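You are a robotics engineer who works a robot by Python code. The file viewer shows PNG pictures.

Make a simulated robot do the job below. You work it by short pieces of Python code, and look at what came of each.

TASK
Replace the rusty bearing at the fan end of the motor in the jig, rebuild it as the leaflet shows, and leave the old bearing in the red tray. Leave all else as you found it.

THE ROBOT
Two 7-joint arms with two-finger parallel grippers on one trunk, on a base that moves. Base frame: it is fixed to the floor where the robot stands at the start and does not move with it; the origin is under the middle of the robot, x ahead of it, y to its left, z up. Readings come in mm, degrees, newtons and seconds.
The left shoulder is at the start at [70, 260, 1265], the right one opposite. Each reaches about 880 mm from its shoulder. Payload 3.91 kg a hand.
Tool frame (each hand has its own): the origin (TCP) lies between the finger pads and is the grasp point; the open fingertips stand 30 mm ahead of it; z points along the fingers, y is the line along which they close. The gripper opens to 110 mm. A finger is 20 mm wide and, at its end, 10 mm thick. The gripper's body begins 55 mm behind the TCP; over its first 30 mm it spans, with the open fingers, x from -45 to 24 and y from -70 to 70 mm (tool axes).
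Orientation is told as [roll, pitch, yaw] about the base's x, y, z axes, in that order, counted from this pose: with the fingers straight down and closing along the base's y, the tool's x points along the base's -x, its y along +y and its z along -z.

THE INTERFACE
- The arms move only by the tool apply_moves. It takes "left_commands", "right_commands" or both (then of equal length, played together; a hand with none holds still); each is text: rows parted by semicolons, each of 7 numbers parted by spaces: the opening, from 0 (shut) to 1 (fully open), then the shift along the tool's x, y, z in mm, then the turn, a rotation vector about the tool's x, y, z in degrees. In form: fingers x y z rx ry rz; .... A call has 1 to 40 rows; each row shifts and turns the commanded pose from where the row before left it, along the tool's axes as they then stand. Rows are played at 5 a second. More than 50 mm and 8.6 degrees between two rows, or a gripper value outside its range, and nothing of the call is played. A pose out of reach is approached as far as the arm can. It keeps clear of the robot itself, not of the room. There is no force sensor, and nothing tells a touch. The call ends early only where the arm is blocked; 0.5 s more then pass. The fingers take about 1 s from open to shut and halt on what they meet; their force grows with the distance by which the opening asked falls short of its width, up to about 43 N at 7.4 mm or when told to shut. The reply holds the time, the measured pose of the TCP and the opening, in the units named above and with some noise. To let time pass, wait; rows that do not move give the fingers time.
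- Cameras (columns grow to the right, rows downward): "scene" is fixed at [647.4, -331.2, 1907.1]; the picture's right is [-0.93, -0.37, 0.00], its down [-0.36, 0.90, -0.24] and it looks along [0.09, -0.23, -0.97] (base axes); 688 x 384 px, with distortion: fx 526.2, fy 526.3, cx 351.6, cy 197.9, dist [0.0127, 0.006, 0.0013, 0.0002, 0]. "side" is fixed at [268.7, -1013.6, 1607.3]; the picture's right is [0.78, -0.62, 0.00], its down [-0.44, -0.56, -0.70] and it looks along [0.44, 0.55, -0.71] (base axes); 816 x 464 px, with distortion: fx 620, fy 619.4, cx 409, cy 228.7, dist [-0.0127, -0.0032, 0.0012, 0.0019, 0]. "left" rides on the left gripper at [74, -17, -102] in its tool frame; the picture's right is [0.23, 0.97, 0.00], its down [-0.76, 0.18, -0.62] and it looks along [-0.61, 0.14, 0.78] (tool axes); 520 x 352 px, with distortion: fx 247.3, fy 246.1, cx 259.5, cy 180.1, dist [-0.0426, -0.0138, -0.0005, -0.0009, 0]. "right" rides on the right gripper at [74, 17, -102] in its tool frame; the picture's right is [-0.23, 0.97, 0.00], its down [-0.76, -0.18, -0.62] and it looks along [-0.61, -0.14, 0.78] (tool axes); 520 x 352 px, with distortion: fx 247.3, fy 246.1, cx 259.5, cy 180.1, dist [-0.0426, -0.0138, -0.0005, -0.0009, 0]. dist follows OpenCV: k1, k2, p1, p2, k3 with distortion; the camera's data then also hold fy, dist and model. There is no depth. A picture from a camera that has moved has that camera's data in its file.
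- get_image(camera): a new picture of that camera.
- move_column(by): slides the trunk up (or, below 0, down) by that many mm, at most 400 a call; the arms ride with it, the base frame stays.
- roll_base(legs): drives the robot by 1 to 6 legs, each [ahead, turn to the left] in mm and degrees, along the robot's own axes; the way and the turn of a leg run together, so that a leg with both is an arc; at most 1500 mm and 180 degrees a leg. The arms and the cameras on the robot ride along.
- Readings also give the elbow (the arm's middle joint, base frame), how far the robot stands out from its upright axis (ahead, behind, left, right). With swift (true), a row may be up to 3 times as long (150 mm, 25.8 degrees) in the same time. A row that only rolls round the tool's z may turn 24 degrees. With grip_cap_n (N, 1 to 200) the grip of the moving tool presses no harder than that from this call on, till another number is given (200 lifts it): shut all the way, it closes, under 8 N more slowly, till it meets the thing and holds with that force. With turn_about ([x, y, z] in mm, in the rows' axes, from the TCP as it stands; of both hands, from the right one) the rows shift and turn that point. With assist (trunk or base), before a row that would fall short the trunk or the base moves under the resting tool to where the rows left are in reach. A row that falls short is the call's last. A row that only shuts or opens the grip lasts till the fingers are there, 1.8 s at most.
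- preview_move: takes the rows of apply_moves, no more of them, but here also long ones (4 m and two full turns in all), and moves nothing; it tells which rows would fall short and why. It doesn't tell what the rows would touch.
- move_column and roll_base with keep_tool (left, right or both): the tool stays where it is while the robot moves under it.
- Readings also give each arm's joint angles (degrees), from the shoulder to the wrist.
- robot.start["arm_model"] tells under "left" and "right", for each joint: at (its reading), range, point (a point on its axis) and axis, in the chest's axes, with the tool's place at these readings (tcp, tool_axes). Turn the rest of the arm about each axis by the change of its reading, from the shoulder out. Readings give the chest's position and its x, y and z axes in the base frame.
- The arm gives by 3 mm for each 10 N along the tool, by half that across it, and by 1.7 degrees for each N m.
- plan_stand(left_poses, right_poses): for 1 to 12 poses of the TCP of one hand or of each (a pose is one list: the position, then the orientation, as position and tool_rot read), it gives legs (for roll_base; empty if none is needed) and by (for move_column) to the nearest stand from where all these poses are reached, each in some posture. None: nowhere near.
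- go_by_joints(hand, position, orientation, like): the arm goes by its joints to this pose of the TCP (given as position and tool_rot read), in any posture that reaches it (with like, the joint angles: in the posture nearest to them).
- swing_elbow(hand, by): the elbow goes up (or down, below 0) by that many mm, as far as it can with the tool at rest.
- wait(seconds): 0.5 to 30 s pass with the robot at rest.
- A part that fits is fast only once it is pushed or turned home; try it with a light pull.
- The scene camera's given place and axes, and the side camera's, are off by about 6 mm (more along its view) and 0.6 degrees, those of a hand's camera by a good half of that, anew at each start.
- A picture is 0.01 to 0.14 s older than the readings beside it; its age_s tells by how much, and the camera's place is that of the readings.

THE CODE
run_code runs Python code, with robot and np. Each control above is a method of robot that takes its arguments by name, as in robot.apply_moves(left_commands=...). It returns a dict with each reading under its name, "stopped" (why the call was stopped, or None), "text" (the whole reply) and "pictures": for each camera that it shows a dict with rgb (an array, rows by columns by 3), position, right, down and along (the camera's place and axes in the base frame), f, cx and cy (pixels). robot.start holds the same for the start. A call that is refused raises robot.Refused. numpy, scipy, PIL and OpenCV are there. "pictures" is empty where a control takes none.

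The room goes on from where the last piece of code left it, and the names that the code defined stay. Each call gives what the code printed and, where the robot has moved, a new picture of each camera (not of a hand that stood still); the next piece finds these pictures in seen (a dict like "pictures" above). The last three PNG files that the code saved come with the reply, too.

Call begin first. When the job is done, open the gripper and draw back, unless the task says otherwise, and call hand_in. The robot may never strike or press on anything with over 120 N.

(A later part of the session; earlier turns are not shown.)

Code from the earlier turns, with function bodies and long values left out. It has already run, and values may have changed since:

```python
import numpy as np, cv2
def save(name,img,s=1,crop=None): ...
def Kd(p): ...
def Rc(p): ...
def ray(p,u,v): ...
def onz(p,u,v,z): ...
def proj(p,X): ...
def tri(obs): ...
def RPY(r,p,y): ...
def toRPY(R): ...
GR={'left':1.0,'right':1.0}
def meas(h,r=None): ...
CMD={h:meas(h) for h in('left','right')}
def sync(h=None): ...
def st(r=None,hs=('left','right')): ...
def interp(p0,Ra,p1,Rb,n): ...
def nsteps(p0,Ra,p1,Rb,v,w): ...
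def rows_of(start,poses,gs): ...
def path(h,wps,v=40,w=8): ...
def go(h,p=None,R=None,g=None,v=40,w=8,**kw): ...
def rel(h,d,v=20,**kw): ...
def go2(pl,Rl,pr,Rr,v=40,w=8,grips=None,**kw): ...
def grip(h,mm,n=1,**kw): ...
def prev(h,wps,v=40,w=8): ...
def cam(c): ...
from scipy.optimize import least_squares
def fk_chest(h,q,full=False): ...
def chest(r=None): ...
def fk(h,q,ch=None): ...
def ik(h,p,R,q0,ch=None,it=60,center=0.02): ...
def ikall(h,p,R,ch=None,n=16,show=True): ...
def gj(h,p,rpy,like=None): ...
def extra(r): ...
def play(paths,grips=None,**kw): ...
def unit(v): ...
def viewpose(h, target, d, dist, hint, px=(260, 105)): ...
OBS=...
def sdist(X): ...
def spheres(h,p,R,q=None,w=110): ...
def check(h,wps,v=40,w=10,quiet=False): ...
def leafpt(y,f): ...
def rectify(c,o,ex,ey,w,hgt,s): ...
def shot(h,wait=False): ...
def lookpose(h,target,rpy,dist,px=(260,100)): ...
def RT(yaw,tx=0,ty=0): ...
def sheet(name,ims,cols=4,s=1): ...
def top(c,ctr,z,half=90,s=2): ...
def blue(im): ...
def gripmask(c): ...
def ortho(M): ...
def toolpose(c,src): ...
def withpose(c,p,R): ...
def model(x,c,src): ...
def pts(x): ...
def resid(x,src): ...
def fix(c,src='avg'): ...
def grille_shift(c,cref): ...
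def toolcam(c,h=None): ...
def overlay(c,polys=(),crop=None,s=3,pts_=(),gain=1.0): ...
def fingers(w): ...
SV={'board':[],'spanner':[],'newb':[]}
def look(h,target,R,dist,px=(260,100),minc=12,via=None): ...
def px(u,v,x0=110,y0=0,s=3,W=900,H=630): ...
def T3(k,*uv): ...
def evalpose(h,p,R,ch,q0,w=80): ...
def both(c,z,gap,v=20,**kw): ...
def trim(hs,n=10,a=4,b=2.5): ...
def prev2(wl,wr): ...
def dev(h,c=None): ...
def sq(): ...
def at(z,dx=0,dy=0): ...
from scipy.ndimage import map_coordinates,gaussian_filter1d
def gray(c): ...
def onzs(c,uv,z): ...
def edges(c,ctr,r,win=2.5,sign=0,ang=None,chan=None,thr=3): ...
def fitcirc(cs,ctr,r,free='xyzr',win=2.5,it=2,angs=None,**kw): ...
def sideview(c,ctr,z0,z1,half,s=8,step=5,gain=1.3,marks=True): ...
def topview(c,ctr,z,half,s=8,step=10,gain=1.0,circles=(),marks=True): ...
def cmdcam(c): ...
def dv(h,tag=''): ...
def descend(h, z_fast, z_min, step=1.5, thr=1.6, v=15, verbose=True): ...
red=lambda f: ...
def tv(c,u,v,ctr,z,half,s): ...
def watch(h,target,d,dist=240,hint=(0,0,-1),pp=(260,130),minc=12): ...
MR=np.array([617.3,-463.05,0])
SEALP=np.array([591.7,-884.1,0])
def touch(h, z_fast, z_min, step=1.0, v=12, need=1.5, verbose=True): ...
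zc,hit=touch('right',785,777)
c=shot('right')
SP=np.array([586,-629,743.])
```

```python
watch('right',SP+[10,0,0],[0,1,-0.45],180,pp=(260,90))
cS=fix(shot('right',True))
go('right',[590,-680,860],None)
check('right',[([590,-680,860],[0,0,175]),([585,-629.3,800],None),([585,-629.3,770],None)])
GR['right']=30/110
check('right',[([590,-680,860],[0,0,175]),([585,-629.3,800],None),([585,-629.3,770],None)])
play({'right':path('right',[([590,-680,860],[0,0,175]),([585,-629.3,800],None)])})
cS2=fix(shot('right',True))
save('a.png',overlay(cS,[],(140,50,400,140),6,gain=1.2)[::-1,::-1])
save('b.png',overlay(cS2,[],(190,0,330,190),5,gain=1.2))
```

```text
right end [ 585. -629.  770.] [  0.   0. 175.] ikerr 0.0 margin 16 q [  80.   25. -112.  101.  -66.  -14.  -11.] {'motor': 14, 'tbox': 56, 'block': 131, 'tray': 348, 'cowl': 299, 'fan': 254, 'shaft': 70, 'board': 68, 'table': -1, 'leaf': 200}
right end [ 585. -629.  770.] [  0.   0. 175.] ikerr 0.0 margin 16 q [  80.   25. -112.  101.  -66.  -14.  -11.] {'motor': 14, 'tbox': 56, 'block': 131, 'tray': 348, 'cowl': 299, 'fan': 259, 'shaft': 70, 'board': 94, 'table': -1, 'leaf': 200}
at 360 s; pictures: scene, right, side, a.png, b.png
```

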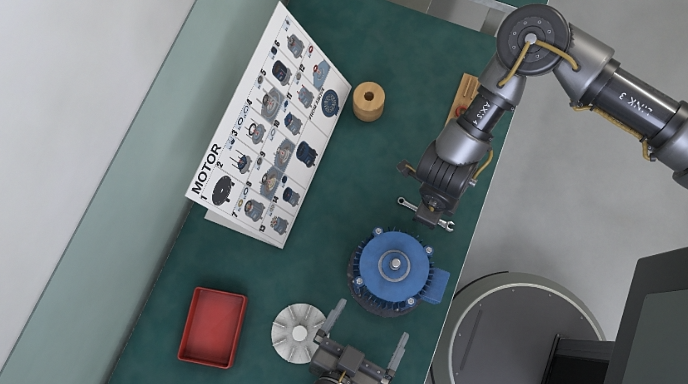

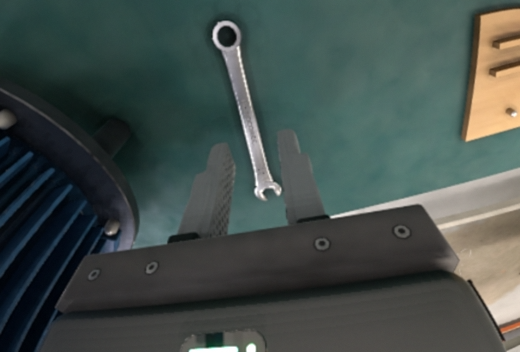

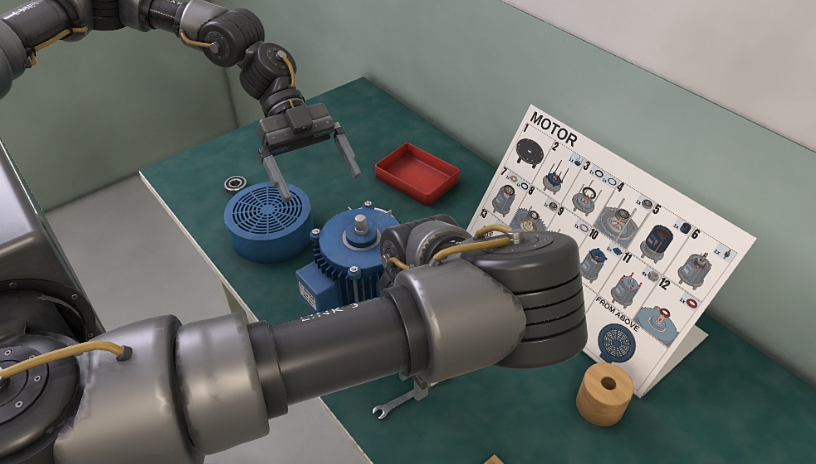

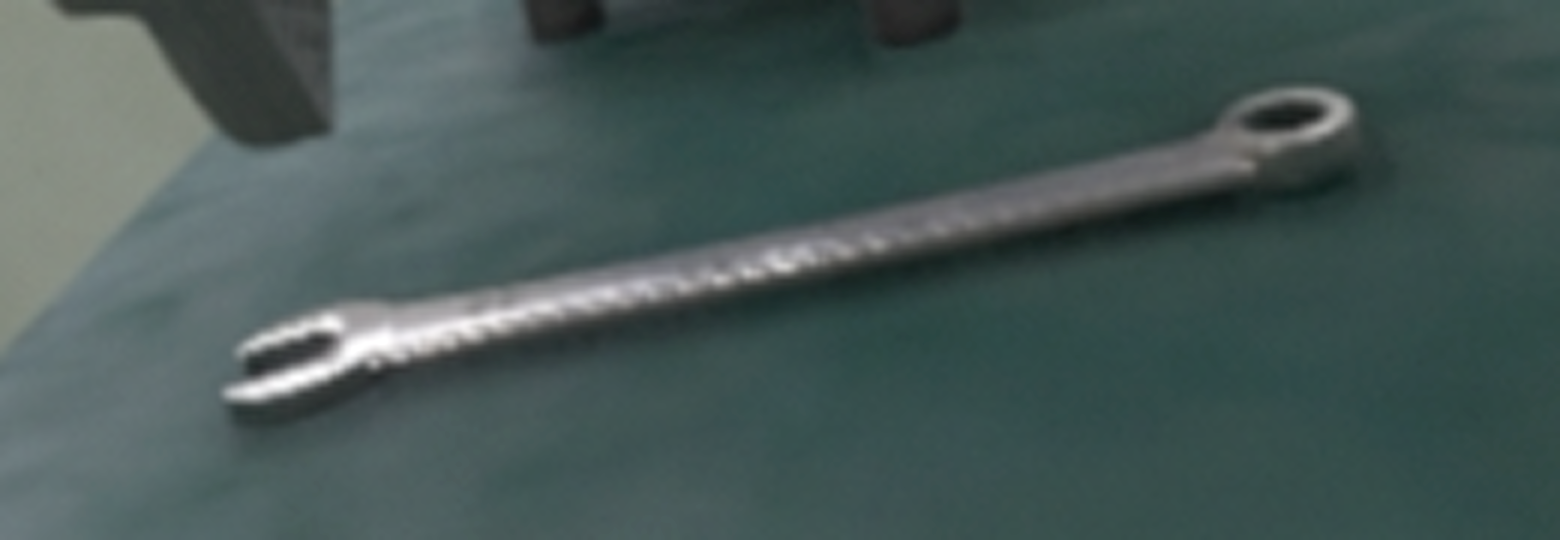

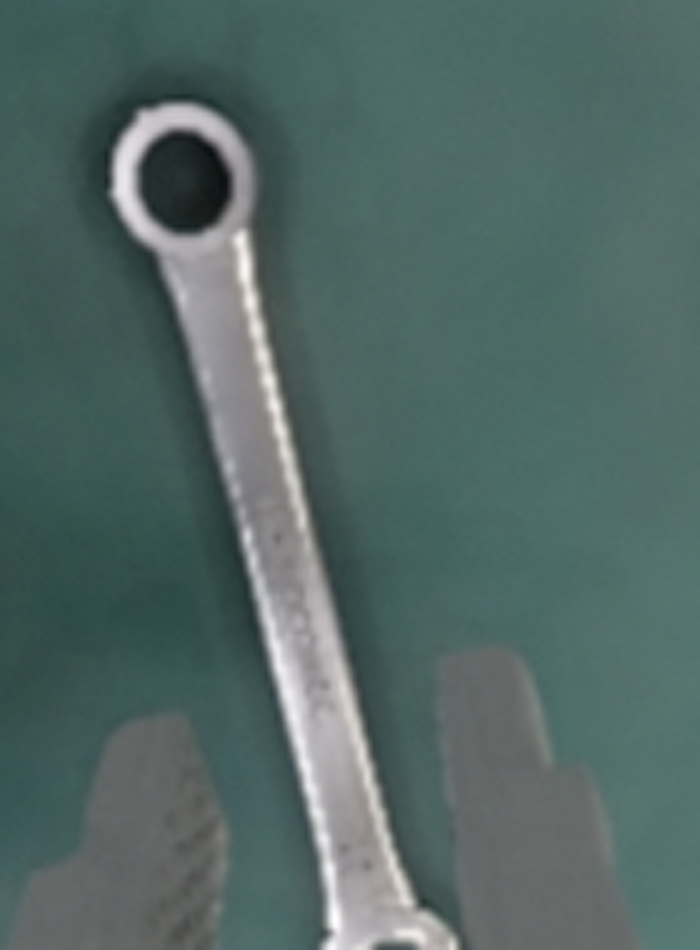

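```python
def avgshot(h,n=4):
    c=shot(h,True);acc=c['rgb'].astype('f4')
    for i in range(n-1): acc+=cam(h)['rgb']
    c['rgb']=np.round(acc/n).astype('u1');return c
c=avgshot('right');cc=cmdcam(c)
print(tri([(cS,140+(1560-1282)/6-.5,50+(540-113)/6-.5),(fix(c),190+184/5-.4,180/5-.4),(SV['spanner'][0],*px(391,46)),(SV['spanner'][1],*px(1112,218))]))
print('inner',fitcirc(cc,[648.3,-634.8,747],5.5,'xyr',sign=1,win=1.5),'outer',fitcirc(cc,[648.3,-634.8,747],8.3,'xyr',sign=-1,win=1.5,angs=[np.r_[-130:131:5]]))
def harm(c,ctr,r,sign,ks=(6,12),win=1.3,**kw):
    e=edges(c,ctr,r,win,sign,ang=np.arange(0,360,3),**kw);X=onzs(c,e,ctr[2])[:,:2]-np.array(ctr[:2]);a=np.arctan2(X[:,1],X[:,0]);rr=np.hypot(*X.T)
    A=np.c_[np.ones(len(a)),np.cos(a),np.sin(a),np.cos(2*a),np.sin(2*a)]
    for k in ks: A=np.c_[A,np.cos(k*a),np.sin(k*a)]
    s=least_squares(lambda x:A@x-rr,np.r_[r,np.zeros(A.shape[1]-1)],loss='cauchy',f_scale=0.2).x
    return {'r':s[0].round(2),'c':(np.array(ctr[:2])+s[1:3]).round(2),**{k:(np.hypot(*s[5+2*i:7+2*i]).round(3),(np.degrees(np.arctan2(s[6+2*i],s[5+2*i]))/k).round(1)) for i,k in enumerate(ks)}}
rc=fitcirc(cc,[648.3,-634.8,747],5.5,'xyr',sign=1,win=1.5)[0]
print(harm(cc,rc[:3],rc[3],1))
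# shank edges
ys=[]
for x in np.arange(560,630,5.):
    yv=np.arange(-645,-615,0.1);uv=proj(cc,np.c_[np.full(len(yv),x),yv,np.full(len(yv),744.5)]);pr=map_coordinates(cc['rgb'][...,0].astype('f4'),[uv[:,1],uv[:,0]],order=3)
    m=yv[pr>115];ys.append((x,m.mean(),np.ptp(m)))
ys=np.array(ys);print(ys.round(1).T);k=np.polyfit(ys[:,0],ys[:,1],1);print(np.degrees(np.arctan(k[0])),np.polyval(k,[584,rc[0]]))
save('a.png',topview(cc,rc,747,12,30,marks=False))
```

```text
(array([ 648.8, -634. ,  747.2]), [0.2, 0.8, 0.8, 0.3])
inner (array([ 647.4 , -632.99,  747.  ,    5.42]), 0.05, 60) outer (array([ 647.41, -632.92,  747.  ,    7.96]), 0.05, 53)
{'r': np.float64(5.42), 'c': array([ 647.39, -632.98]), 6: (np.float64(0.044), np.float64(10.9)), 12: (np.float64(0.05), np.float64(-5.9))}
[[ 560.   565.   570.   575.   580.   585.   590.   595.   600.   605.
   610.   615.   620.   625. ]
 [-622.8 -623.4 -623.9 -624.5 -625.1 -625.6 -626.2 -626.8 -627.5 -628.2
  -630.1 -629.  -630.1 -630.5]
 [  11.5   11.4   11.1   10.9   10.8   10.4   10.1    9.5    9.3    9.4
     9.1    9.2    9.1    9.3]]
-7.017759329946701 [-625.66940518 -633.47389475]
at 361 s; pictures: scene, side, a.png
```

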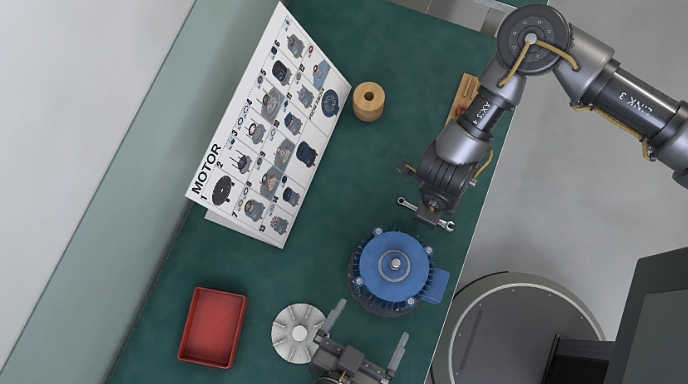

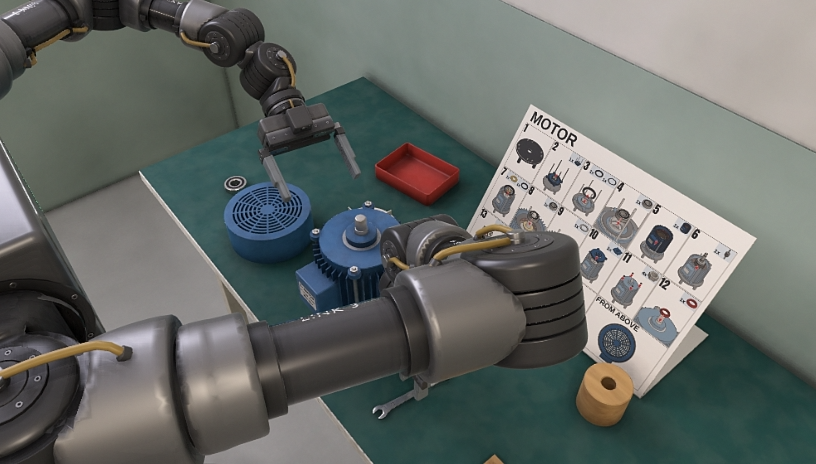

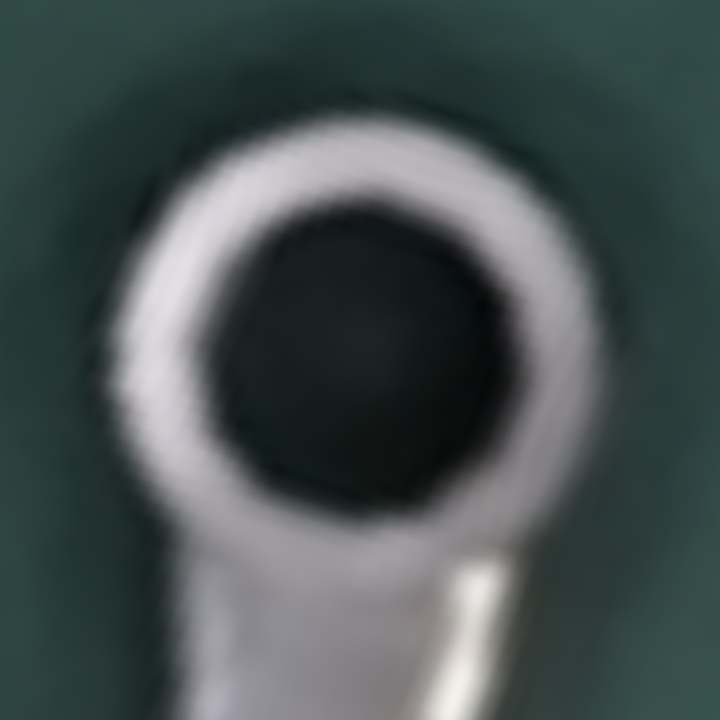

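```python
SPA=-6.6;SPG=np.array([647.4,-633.0,0])-64*np.array([np.cos(np.radians(SPA)),np.sin(np.radians(SPA)),0]);print(SPG)
go('right',SPG+[0,0,785],[0,0,180+SPA],g=22/110,v=10)
zc,hit=touch('right',773,765);print(zc,hit)
SPZ=zc+0.6;go('right',SPG+[0,0,SPZ],None,v=2);dv('right');a=shot('right')
grip('right',0,3);dv('right','grip');b=shot('right')
go('right',SPG+[0,0,SPZ+15],None,v=4);dv('right');c=shot('right')
sheet('a.png',[overlay(k,[],(190,0,330,220),4) for k in(a,b,c)],3)
```

```text
[ 583.824143   -625.64402237    0.        ]
touch [(773.0, 771.6), (772.0, 772.3), (771.0, 770.3), (770.0, 770.3), (769.0, 770.2)] True
771.5 True
 cmd [ 583.8 -625.6  772.1] dev [0.7 0.1 0.6] [-0.3  0.1  0.3] w 22.2
grip cmd [ 583.8 -625.6  772.1] dev [ 0.8 -0.3  0.9] [-0.3  0.  -0.3] w 9.8
 cmd [ 583.8 -625.6  787.1] dev [-0.4 -0.2  0.2] [-0.3  0.1 -0.2] w 9.8
at 367 s; pictures: scene, right, side, a.png
```

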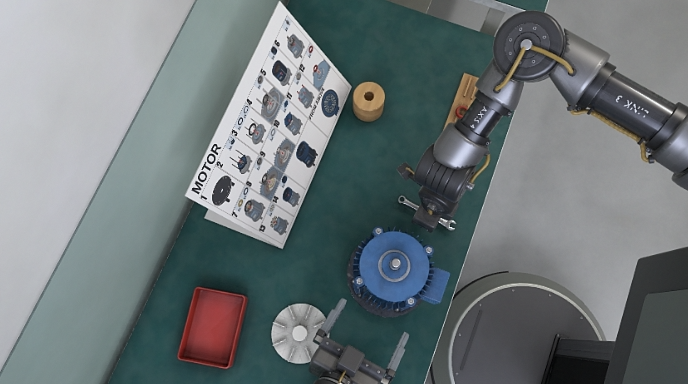

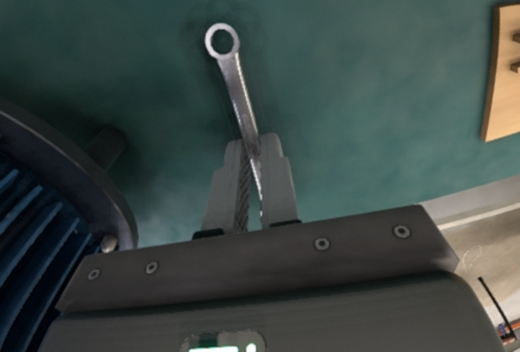

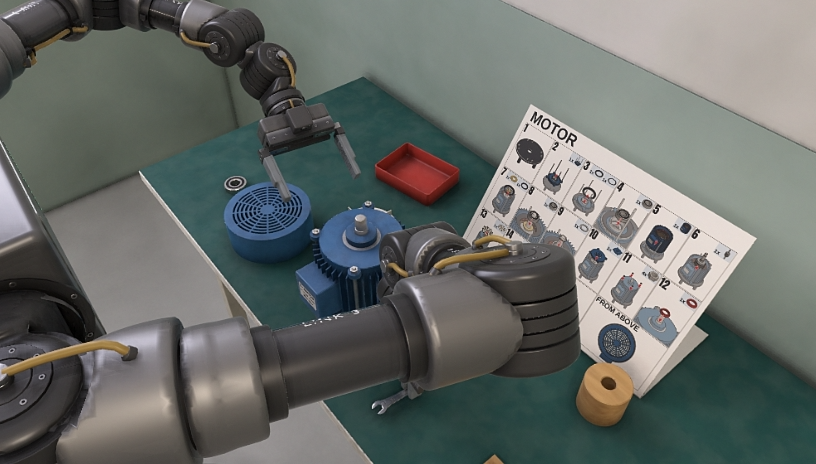

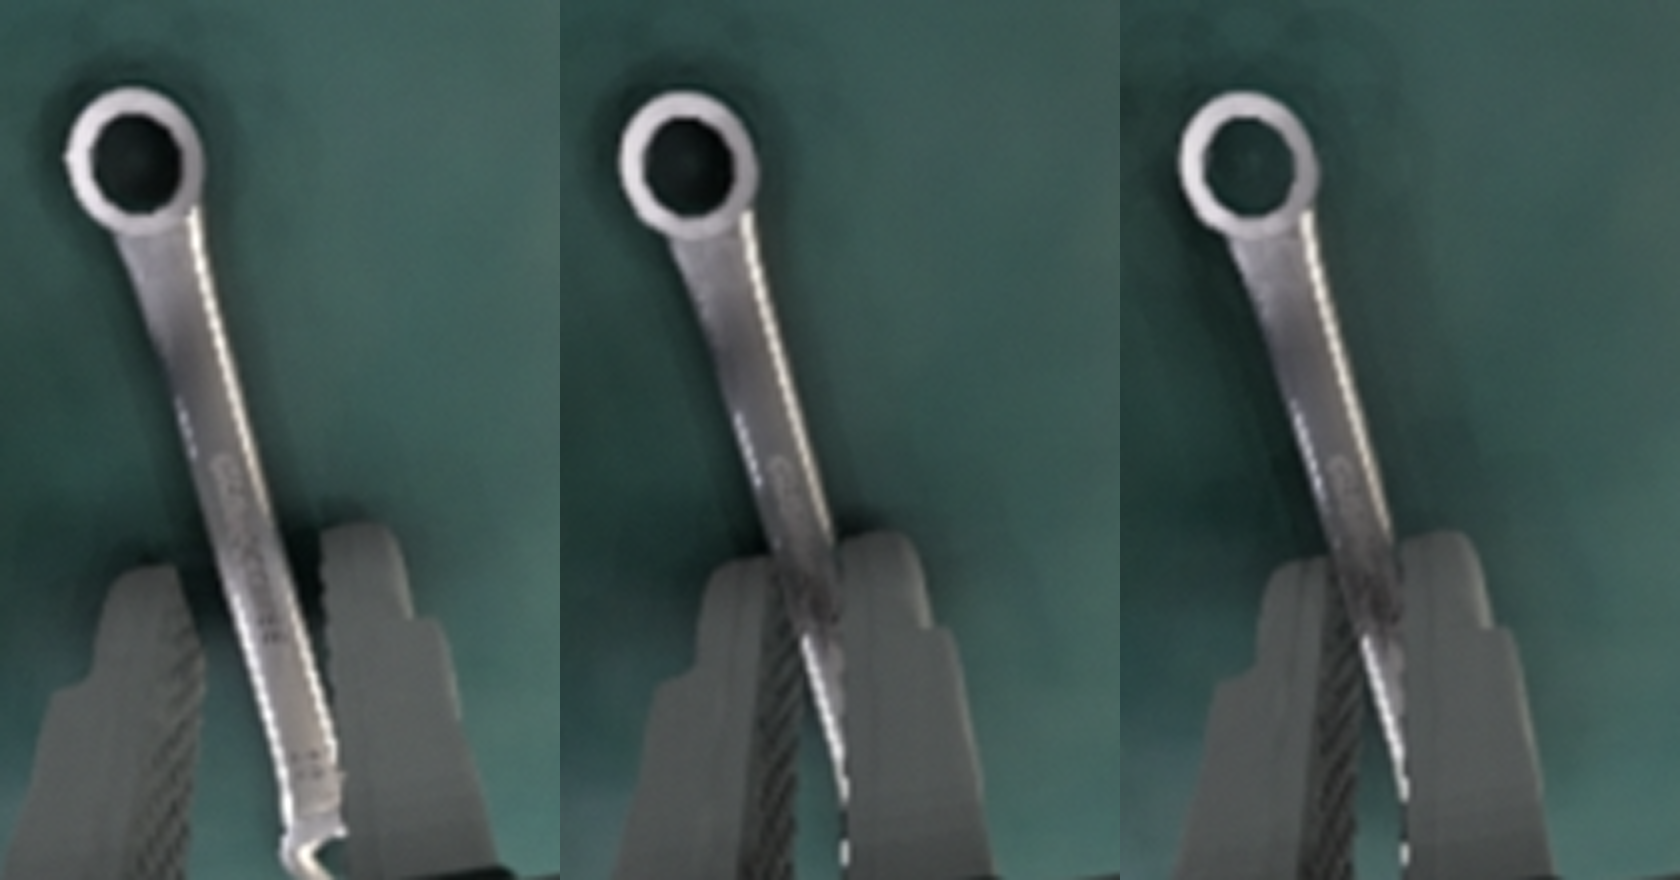

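```python
go('right',SPG+[0,0,SPZ-0.3],None,v=4);grip('right',20,3);SPZ=770.0;go('right',SPG+[0,0,SPZ],None,v=2);dv('right');grip('right',0,3);dv('right','grip')
go('right',SPG+[0,0,800],None,v=5)
go('right',SPG+[0,-20,1010],None,v=25)
def ringpose(h='right',c=None,z=23.5):
    c=c or shot(h);t=toolcam(c)
    # tool frame has z toward the tips; fit in that frame
    x,res,n=fitcirc(t,RINGT[:2].tolist()+[z],7.96,'xy',sign=-1,win=2.5,angs=[np.r_[-130:131:5]])
    return x[:3],res,n
RINGT=np.array([64,0,23.5]);c=avgshot('right');print(ringpose(c=c),fitcirc(toolcam(c),RINGT,7.96,'xyz',sign=-1,angs=[np.r_[-130:131:5]]),fitcirc(toolcam(c),RINGT,5.42,'xyz',sign=1,win=1.5))
go('right',[590,-480,1030],[0,0,180],v=25)
cw=fix(avgshot('left'));p,R=toolpose(shot('right'),'avg')
save('a.png',sideview(cw,p[:2],985,1025,80,9,gain=1.3));print(p)
```

```text
cmd [ 583.8 -625.6  770. ] dev [ 0.8 -0.1  0.5] [-0.1 -0.4 -0.2] w 19.6
grip cmd [ 583.8 -625.6  770. ] dev [ 1.  -0.1  0.5] [-0.1 -0.3 -0.2] w 9.4
(array([63.12, -0.7 , 23.5 ]), 0.1, 50) (array([63.17, -0.55, 22.69,  7.96]), 0.1, 50) (array([63.41, -0.24, 21.15,  5.42]), 0.01, 60)
[ 590.45300403 -479.26303551 1029.320917  ]
at 378 s; pictures: scene, right, side, a.png
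```

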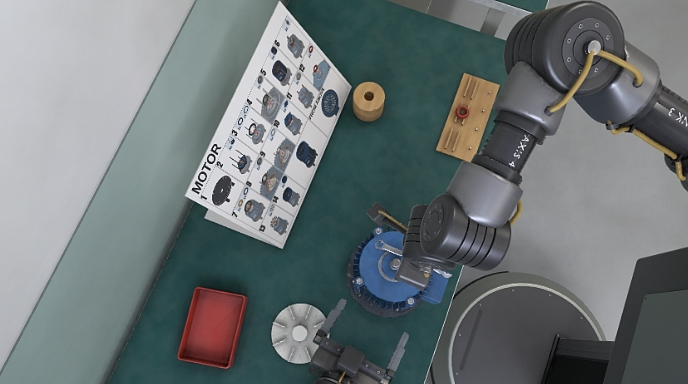

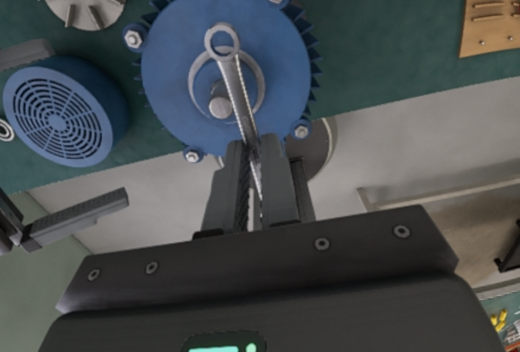

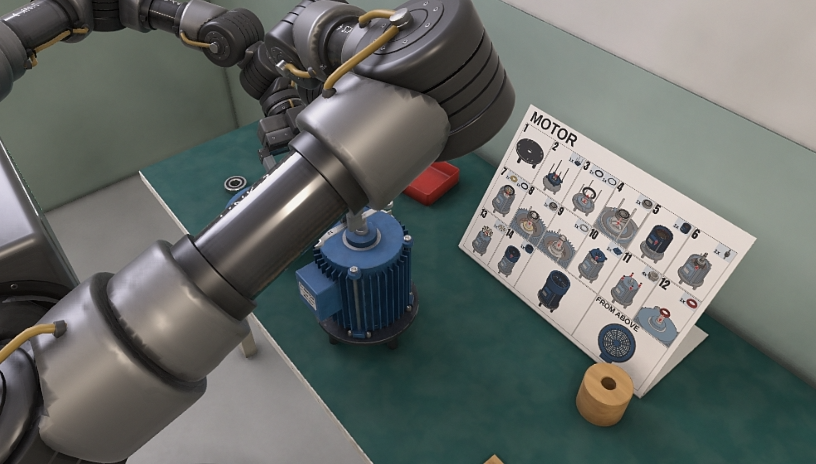

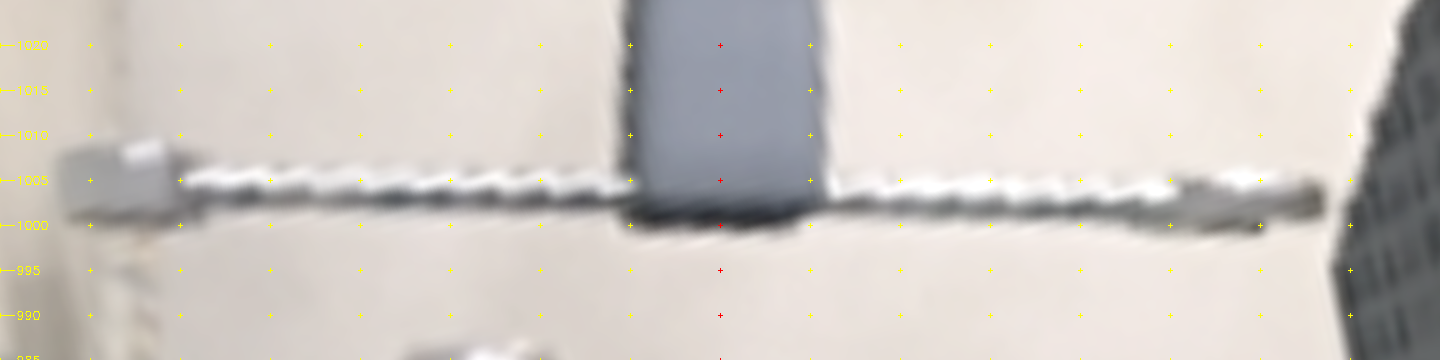

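```python
RINGT=np.array([63.15,-0.5,22.4])
NUT={1:np.array([664.4,-413.2]),2:np.array([666.3,-510.8]),3:np.array([566.7,-415.0]),4:np.array([568.6,-512.6])}
ZN=950.0
def ringat(xy,th,z,side=0):
    R=RPY(0,0,th+180);p=np.r_[xy,0]-R@np.array([RINGT[0],RINGT[1]-side,0]);p[2]=z;return p,R
redc=lambda f:f[...,0]
def hexfit(c,xy,z=None,r=5.3):
    z=ZN if z is None else z;ctr=np.r_[xy,z]
    for k in range(3):
        hm=harm(c,ctr,r,-1,ks=(6,),win=1.8 if k==0 else 1.2,chan=redc);ctr=np.r_[hm['c'],z];r=hm['r']
    return hm['c'],hm[6][1]%60,hm['r'],hm[6][0]
def hexpoly(xy,phi,z,r=5.77): 
    a=np.radians(phi+60*np.arange(7));return np.c_[xy[0]+r*np.cos(a),xy[1]+r*np.sin(a),np.full(7,z)]
def nutview(c,xy,phi=None,z=None,half=14,s=16):
    z=ZN if z is None else z;im=top(c,xy,z,half,s).copy()
    if phi is not None:
        X=hexpoly(xy,phi,z);q=np.c_[(xy[1]+half-X[:,1])*s,(xy[0]+half-X[:,0])*s];cv2.polylines(im,[np.round(q*16).astype('i4')],False,(255,255,0),1,cv2.LINE_AA,4)
    return im
# the left hand backs off a little and keeps watching the motor
p,R=ringat(NUT[4],10,1030,side=17);go('right',p,R,v=25);p[2]=987;go('right',p,R,v=12)
c=avgshot('right',3);cc=cmdcam(c);hx=hexfit(cc,NUT[4]);print(hx,ringpose(c=c,z=22.4))
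save('a.png',nutview(cc,hx[0],hx[1],half=25,s=16))
```

```text
(array([ 566.89, -513.  ]), np.float64(1.2), np.float64(5.31), np.float64(0.279)) (array([63.12, -0.48, 22.4 ]), 0.1, 53)
at 381 s; pictures: scene, right, side, a.png
```

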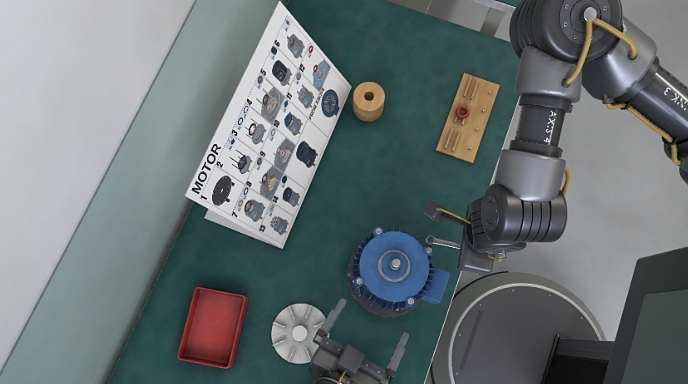

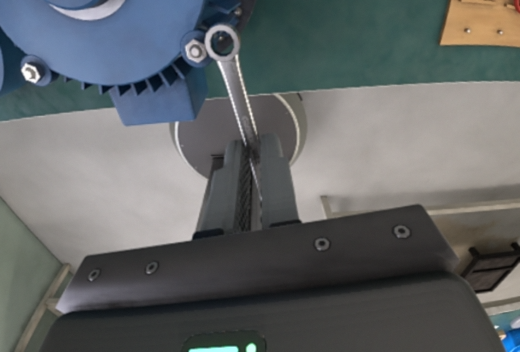

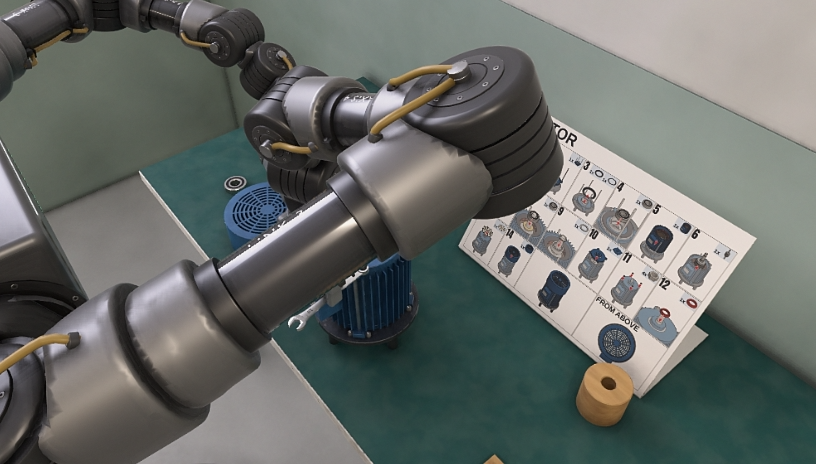

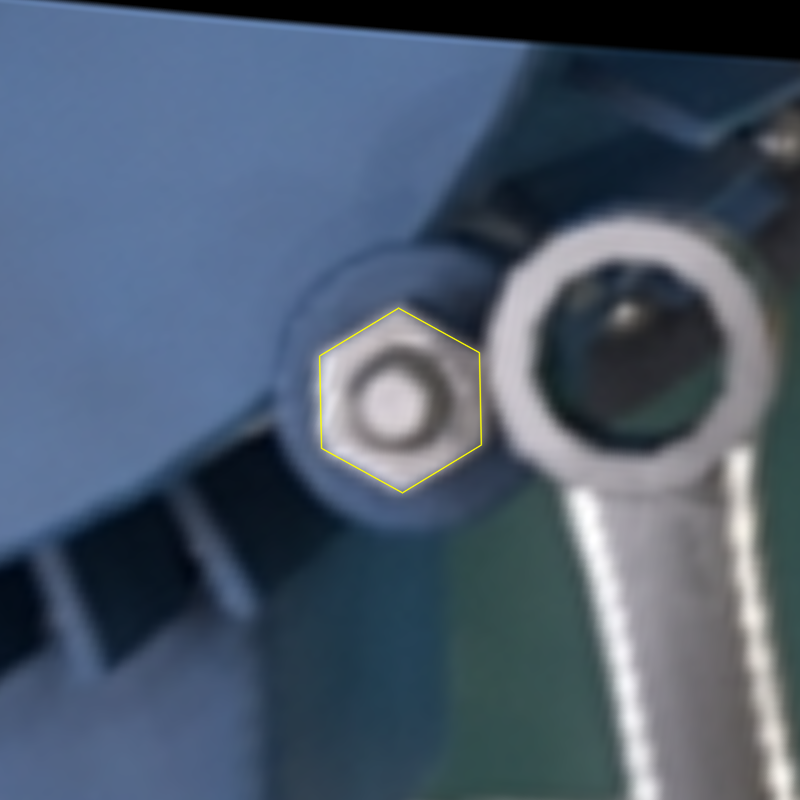

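```python
t=toolcam(c);print('ring bore',harm(t,np.r_[RINGT[:2],22.4],5.45,1,ks=(12,)))
xy=hx[0].copy();TH=0.8
p,R=ringat(xy,TH,985,side=17);go('right',p,R,v=12)
c=avgshot('right',3);cc=cmdcam(c);hx=hexfit(cc,xy);print(hx);xy=hx[0].copy()
def studfit(cc,xy,z=None):
    z=ZN if z is None else z
    return fitcirc(cc,np.r_[xy,z],3.3,'xyr',sign=1,win=1.0,thr=1.5)
print(studfit(cc,xy));im0=nutview(cc,xy,hx[1])
p,R=ringat(xy,TH,984);go('right',p,R,v=6)
c=avgshot('right',3);cc=cmdcam(c);print(studfit(cc,xy),dev('right',c))
sheet('a.png',[im0,nutview(cc,xy,hx[1]),sideview(fix(shot('left')),xy,936,964,14,16)],3)
```

```text
ring bore {'r': np.float64(5.48), 'c': array([63.27, -0.41]), 12: (np.float64(0.059), np.float64(-0.7))}
(array([ 566.81, -512.29]), np.float64(1.5), np.float64(5.4), np.float64(0.289))
(array([ 566.73, -512.12,  950.  ,    3.39]), 0.1, 60)
(array([ 566.6 , -512.47,  950.  ,    3.87]), 0.18, 45) (array([ 0.95693537,  0.68298174, -1.09475853]), array([-0.20116435, -0.20268008, -0.10622914]))
at 384 s; pictures: scene, right, side, a.png
```

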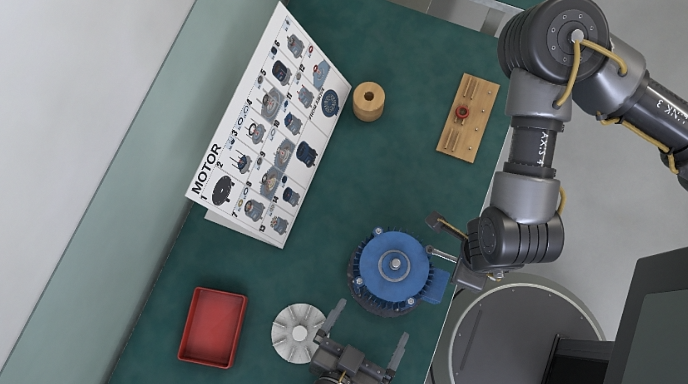

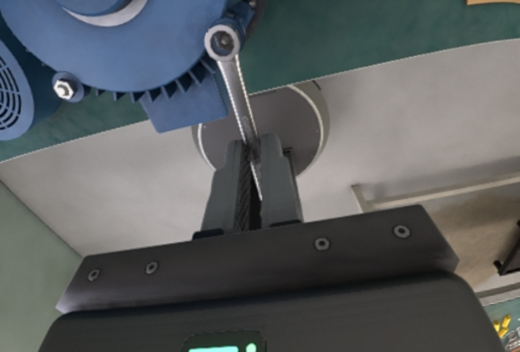

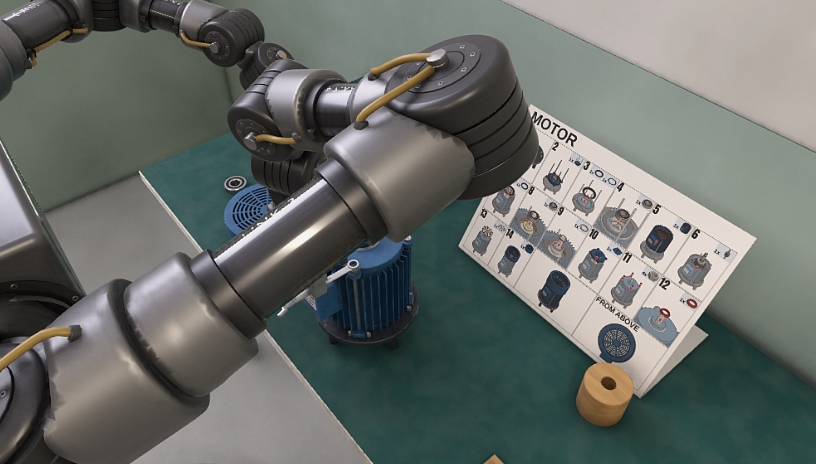

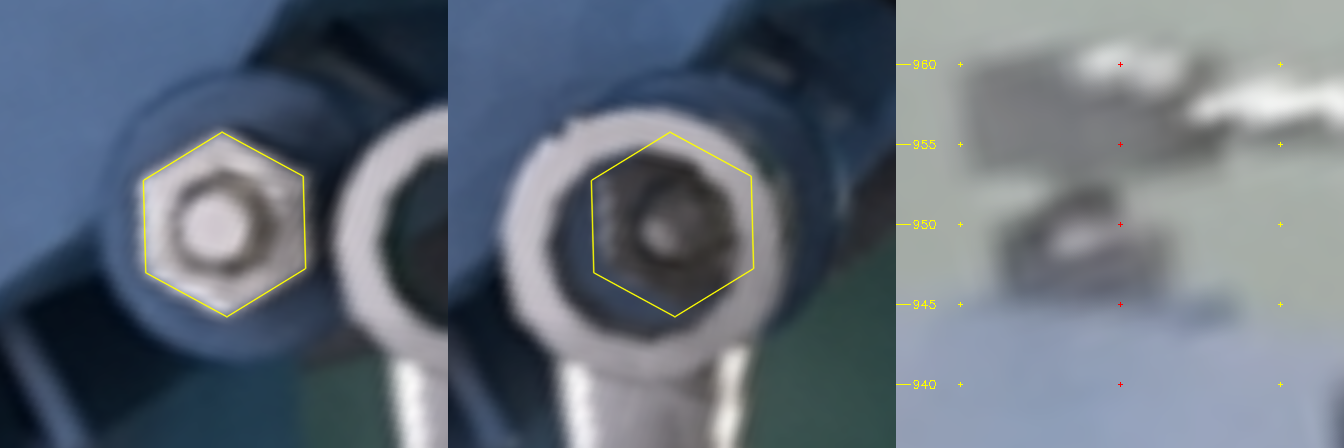

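```python
ims=[]
for z in(982,980.5,979.5,978.5,977.5):
    p,R=ringat(xy,TH,z);go('right',p,R,v=2);c=shot('right');e,r_=dev('right',c);print(z,e.round(1),r_.round(1),ringpose(c=c,z=22.4)[0])
    if z in(980.5,978.5,977.5): ims.append(sideview(fix(shot('left')),NUT[4],936,964,14,16))
    if e[2]>1.6: break
sheet('a.png',ims+[nutview(cmdcam(c),xy,hx[1])],4)
```

```text
982 [0.8 0.4 0.3] [-0.3 -0.2 -0.1] [63.13 -0.53 22.4 ]
980.5 [ 1.5  0.5 -0.5] [-0.2 -0.2 -0.1] [63.14 -0.54 22.4 ]
979.5 [ 1.8  0.9 -0.6] [-0.2 -0.4 -0.2] [63.11 -0.54 22.4 ]
978.5 [1.6 0.7 0.2] [-0.2 -0.5 -0.2] [63.11 -0.55 22.4 ]
977.5 [ 1.5 -0.3 -0.2] [-0.2 -0.7 -0.2] [62.99 -0.82 22.4 ]
at 386 s; pictures: scene, right, side, a.png
```

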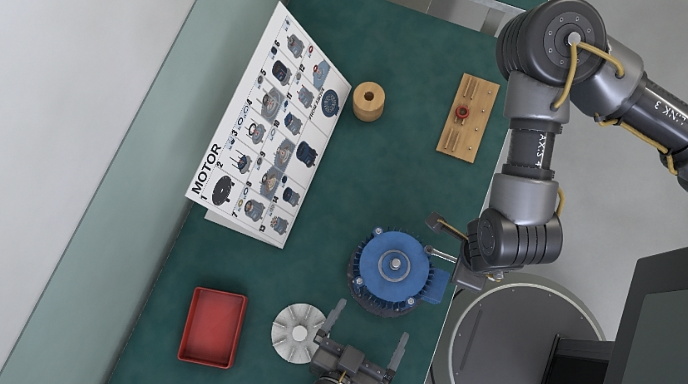

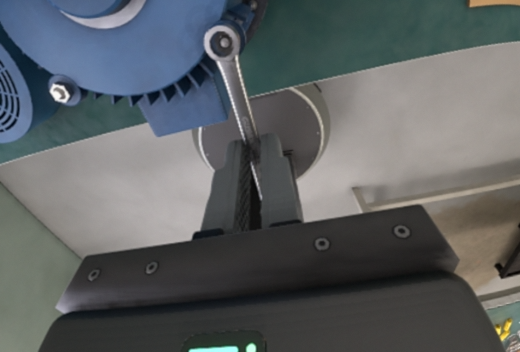

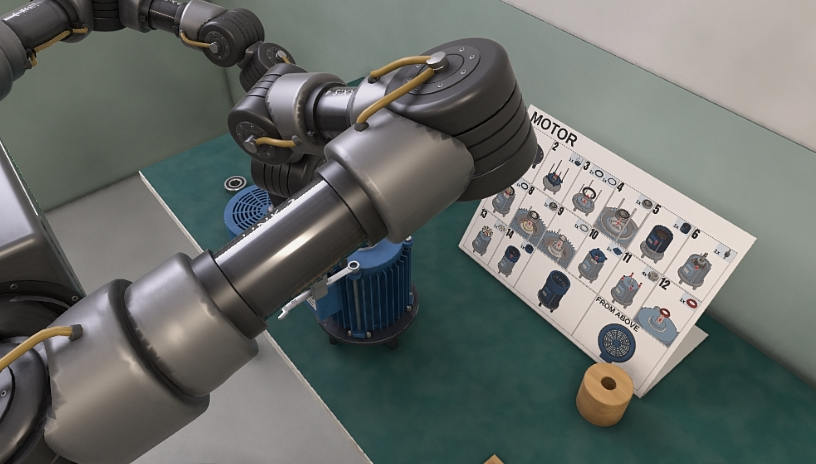

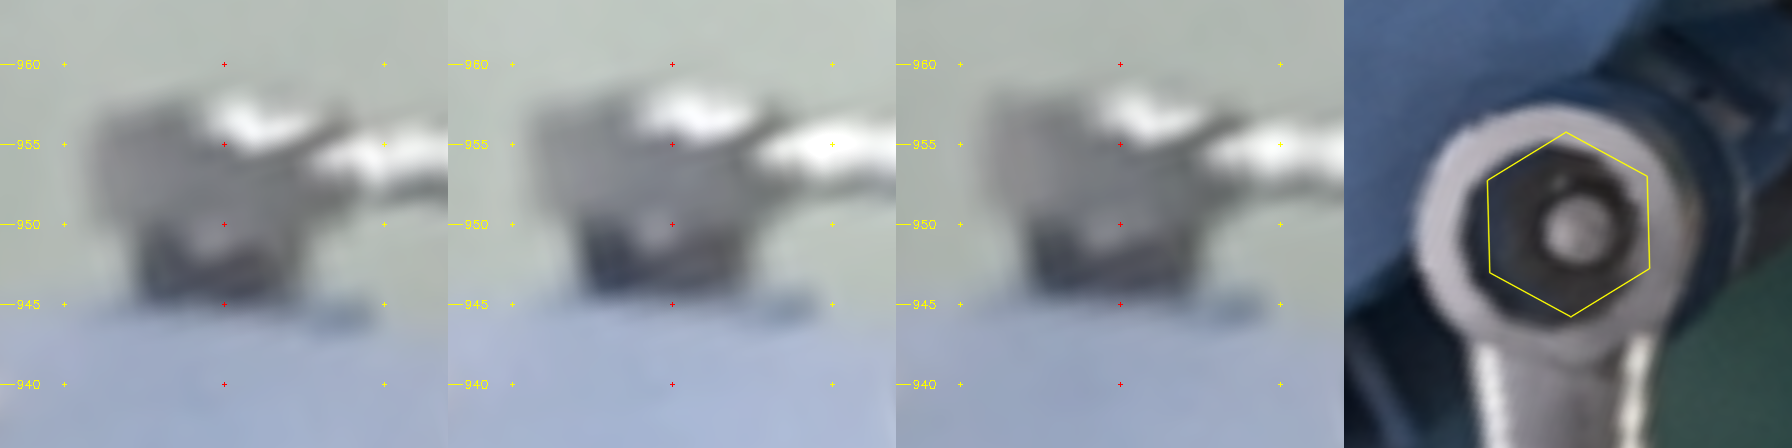

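```python
p,R=ringat(xy,TH,980.5);go('right',p,R,v=2)
def ring3(c):
    t=toolcam(c);x,res,n=fitcirc(t,RINGT,RING_R,'xyz',sign=-1,win=2.0,angs=[np.r_[-135:136:4]]);return x[:3]
RING_R=7.98
def stud_in_tool(c,guess,zt):
    t=toolcam(c);x,res,n=fitcirc(t,np.r_[guess[:2],zt],2.2,'xyr',sign=-1,win=1.2,thr=1.5,it=3);return x,res,n
c=avgshot('right',4);t=toolcam(c);print(ring3(c),ringpose(c=c,z=20.7),stud_in_tool(c,RINGT,980.5-953),dev('right',c))
def toolview(c,ctr,z,half=12,s=24,circles=(),gain=1.4):
    t=toolcam(c);im=rectify(t,[ctr[0]+half,ctr[1]-half,z],[0,1,0],[-1,0,0],2*half,2*half,s);im=np.ascontiguousarray((255*(im/255.)**(1/gain)).astype('u1'))
    for r in circles: cv2.circle(im,(int(half*s*16),int(half*s*16)),int(r*s*16),(0,255,255),1,cv2.LINE_AA,4)
    return im
sheet('a.png',[toolview(c,RINGT,20.7,circles=(5.5,8)),toolview(c,RINGT,27.5,circles=(2.2,))],2)
p_,_=toolpose(c,'avg');save('b.png',sideview(fix(avgshot('left')),p_[:2]+[30,0],935,975,50,14))
```

```text
[63.08 -0.15 19.38] (array([63.01, -0.45, 20.7 ]), 0.11, 53) (array([63.16,  0.12, 27.5 ,  1.94]), 0.09, 60) (array([ 0.66053165,  0.60890025, -0.93040227]), array([-0.21327265, -0.17775222, -0.04587027]))
at 388 s; pictures: scene, side, a.png, b.png
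```

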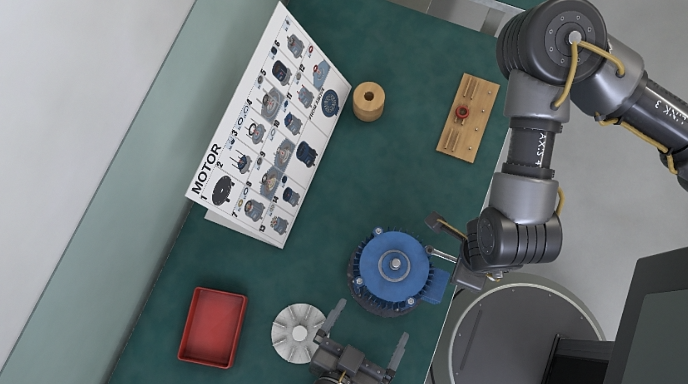

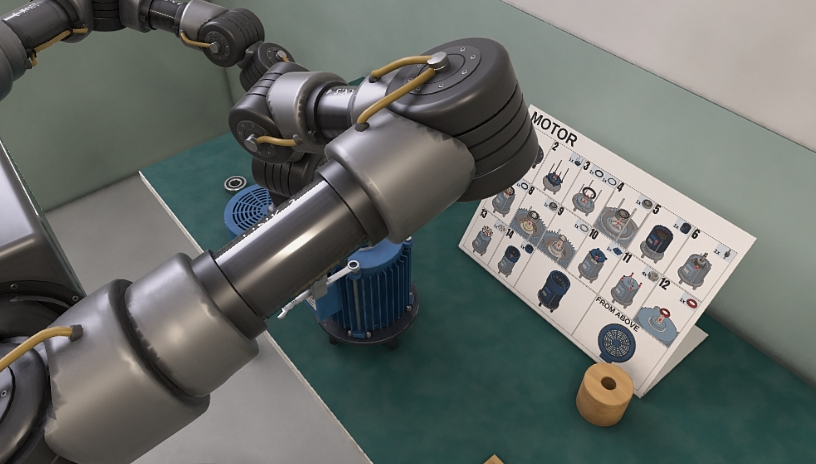

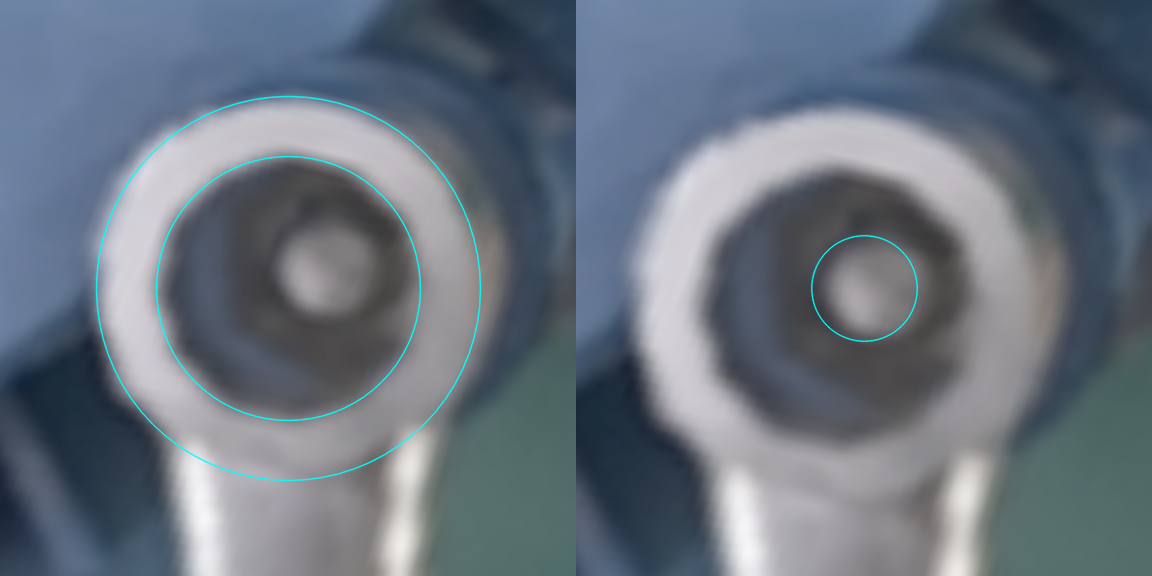

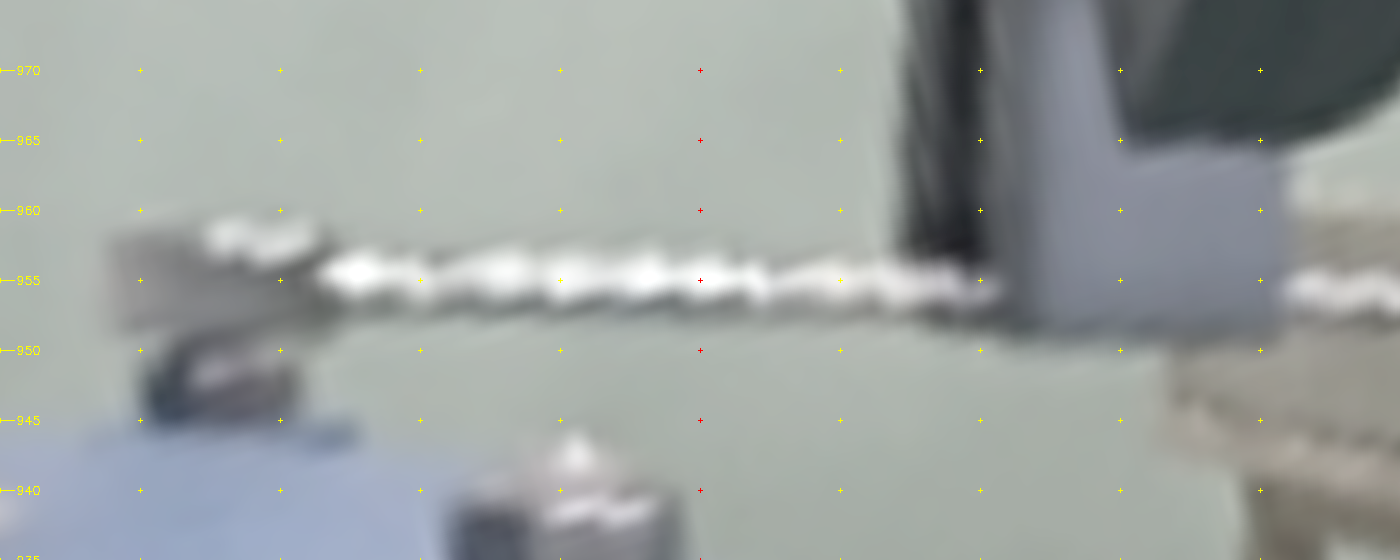

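```python
def ringfit(c,z): return fitcirc(toolcam(c),np.r_[RINGT[:2],z],RING_R,'xy',sign=-1,win=2.0,angs=[np.r_[-135:136:4]])[0][:3]
RZ=21.5
def stud_err(z,n=2):
    c=avgshot('right',n);rg=ringfit(c,RZ);x,res,k=stud_in_tool(c,rg,z-0.5-953)
    return x[:2]-rg[:2]-np.array([0.1,0]),(x[3],res,k),c
for i in range(3):
    e,q,c=stud_err(980.7);print(e.round(2),q)
    if np.abs(e).max()<0.12: break
    xy=xy+(CMD['right'][1]@np.r_[e,0])[:2];go('right',*ringat(xy,TH,980.7),v=2)
def wiggle(xy,th,z0,z1,n=12,rad=0.25,ang=2.0,turns=2):
    ps=[]
    for i in range(1,n+1):
        a=2*np.pi*turns*i/n;f=1 if i<n else 0
        ps.append(ringat(xy+f*rad*np.array([np.cos(a),np.sin(a)]),th+f*ang*np.sin(1.5*a),z0+(z1-z0)*min(1,1.5*i/n)))
    return play({'right':ps})
wiggle(xy,TH,980,978);c=shot('right');print(dev('right',c),stud_err(978)[:2])
sheet('a.png',[sideview(fix(shot('left')),NUT[4],938,962,12,24),toolview(c,RINGT,21.5)],2)
```

```text
[0.18 0.81] (np.float64(1.96), 0.0, 60)
[ 0.11 -0.1 ] (np.float64(1.73), 0.09, 49)
(array([ 0.9273469 ,  0.98974391, -0.47904604]), array([-0.1137732 , -0.00920957, -0.29805815])) (array([0.08, 0.13]), (np.float64(2.02), 0.01, 60))
at 393 s; pictures: scene, side, a.png
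```

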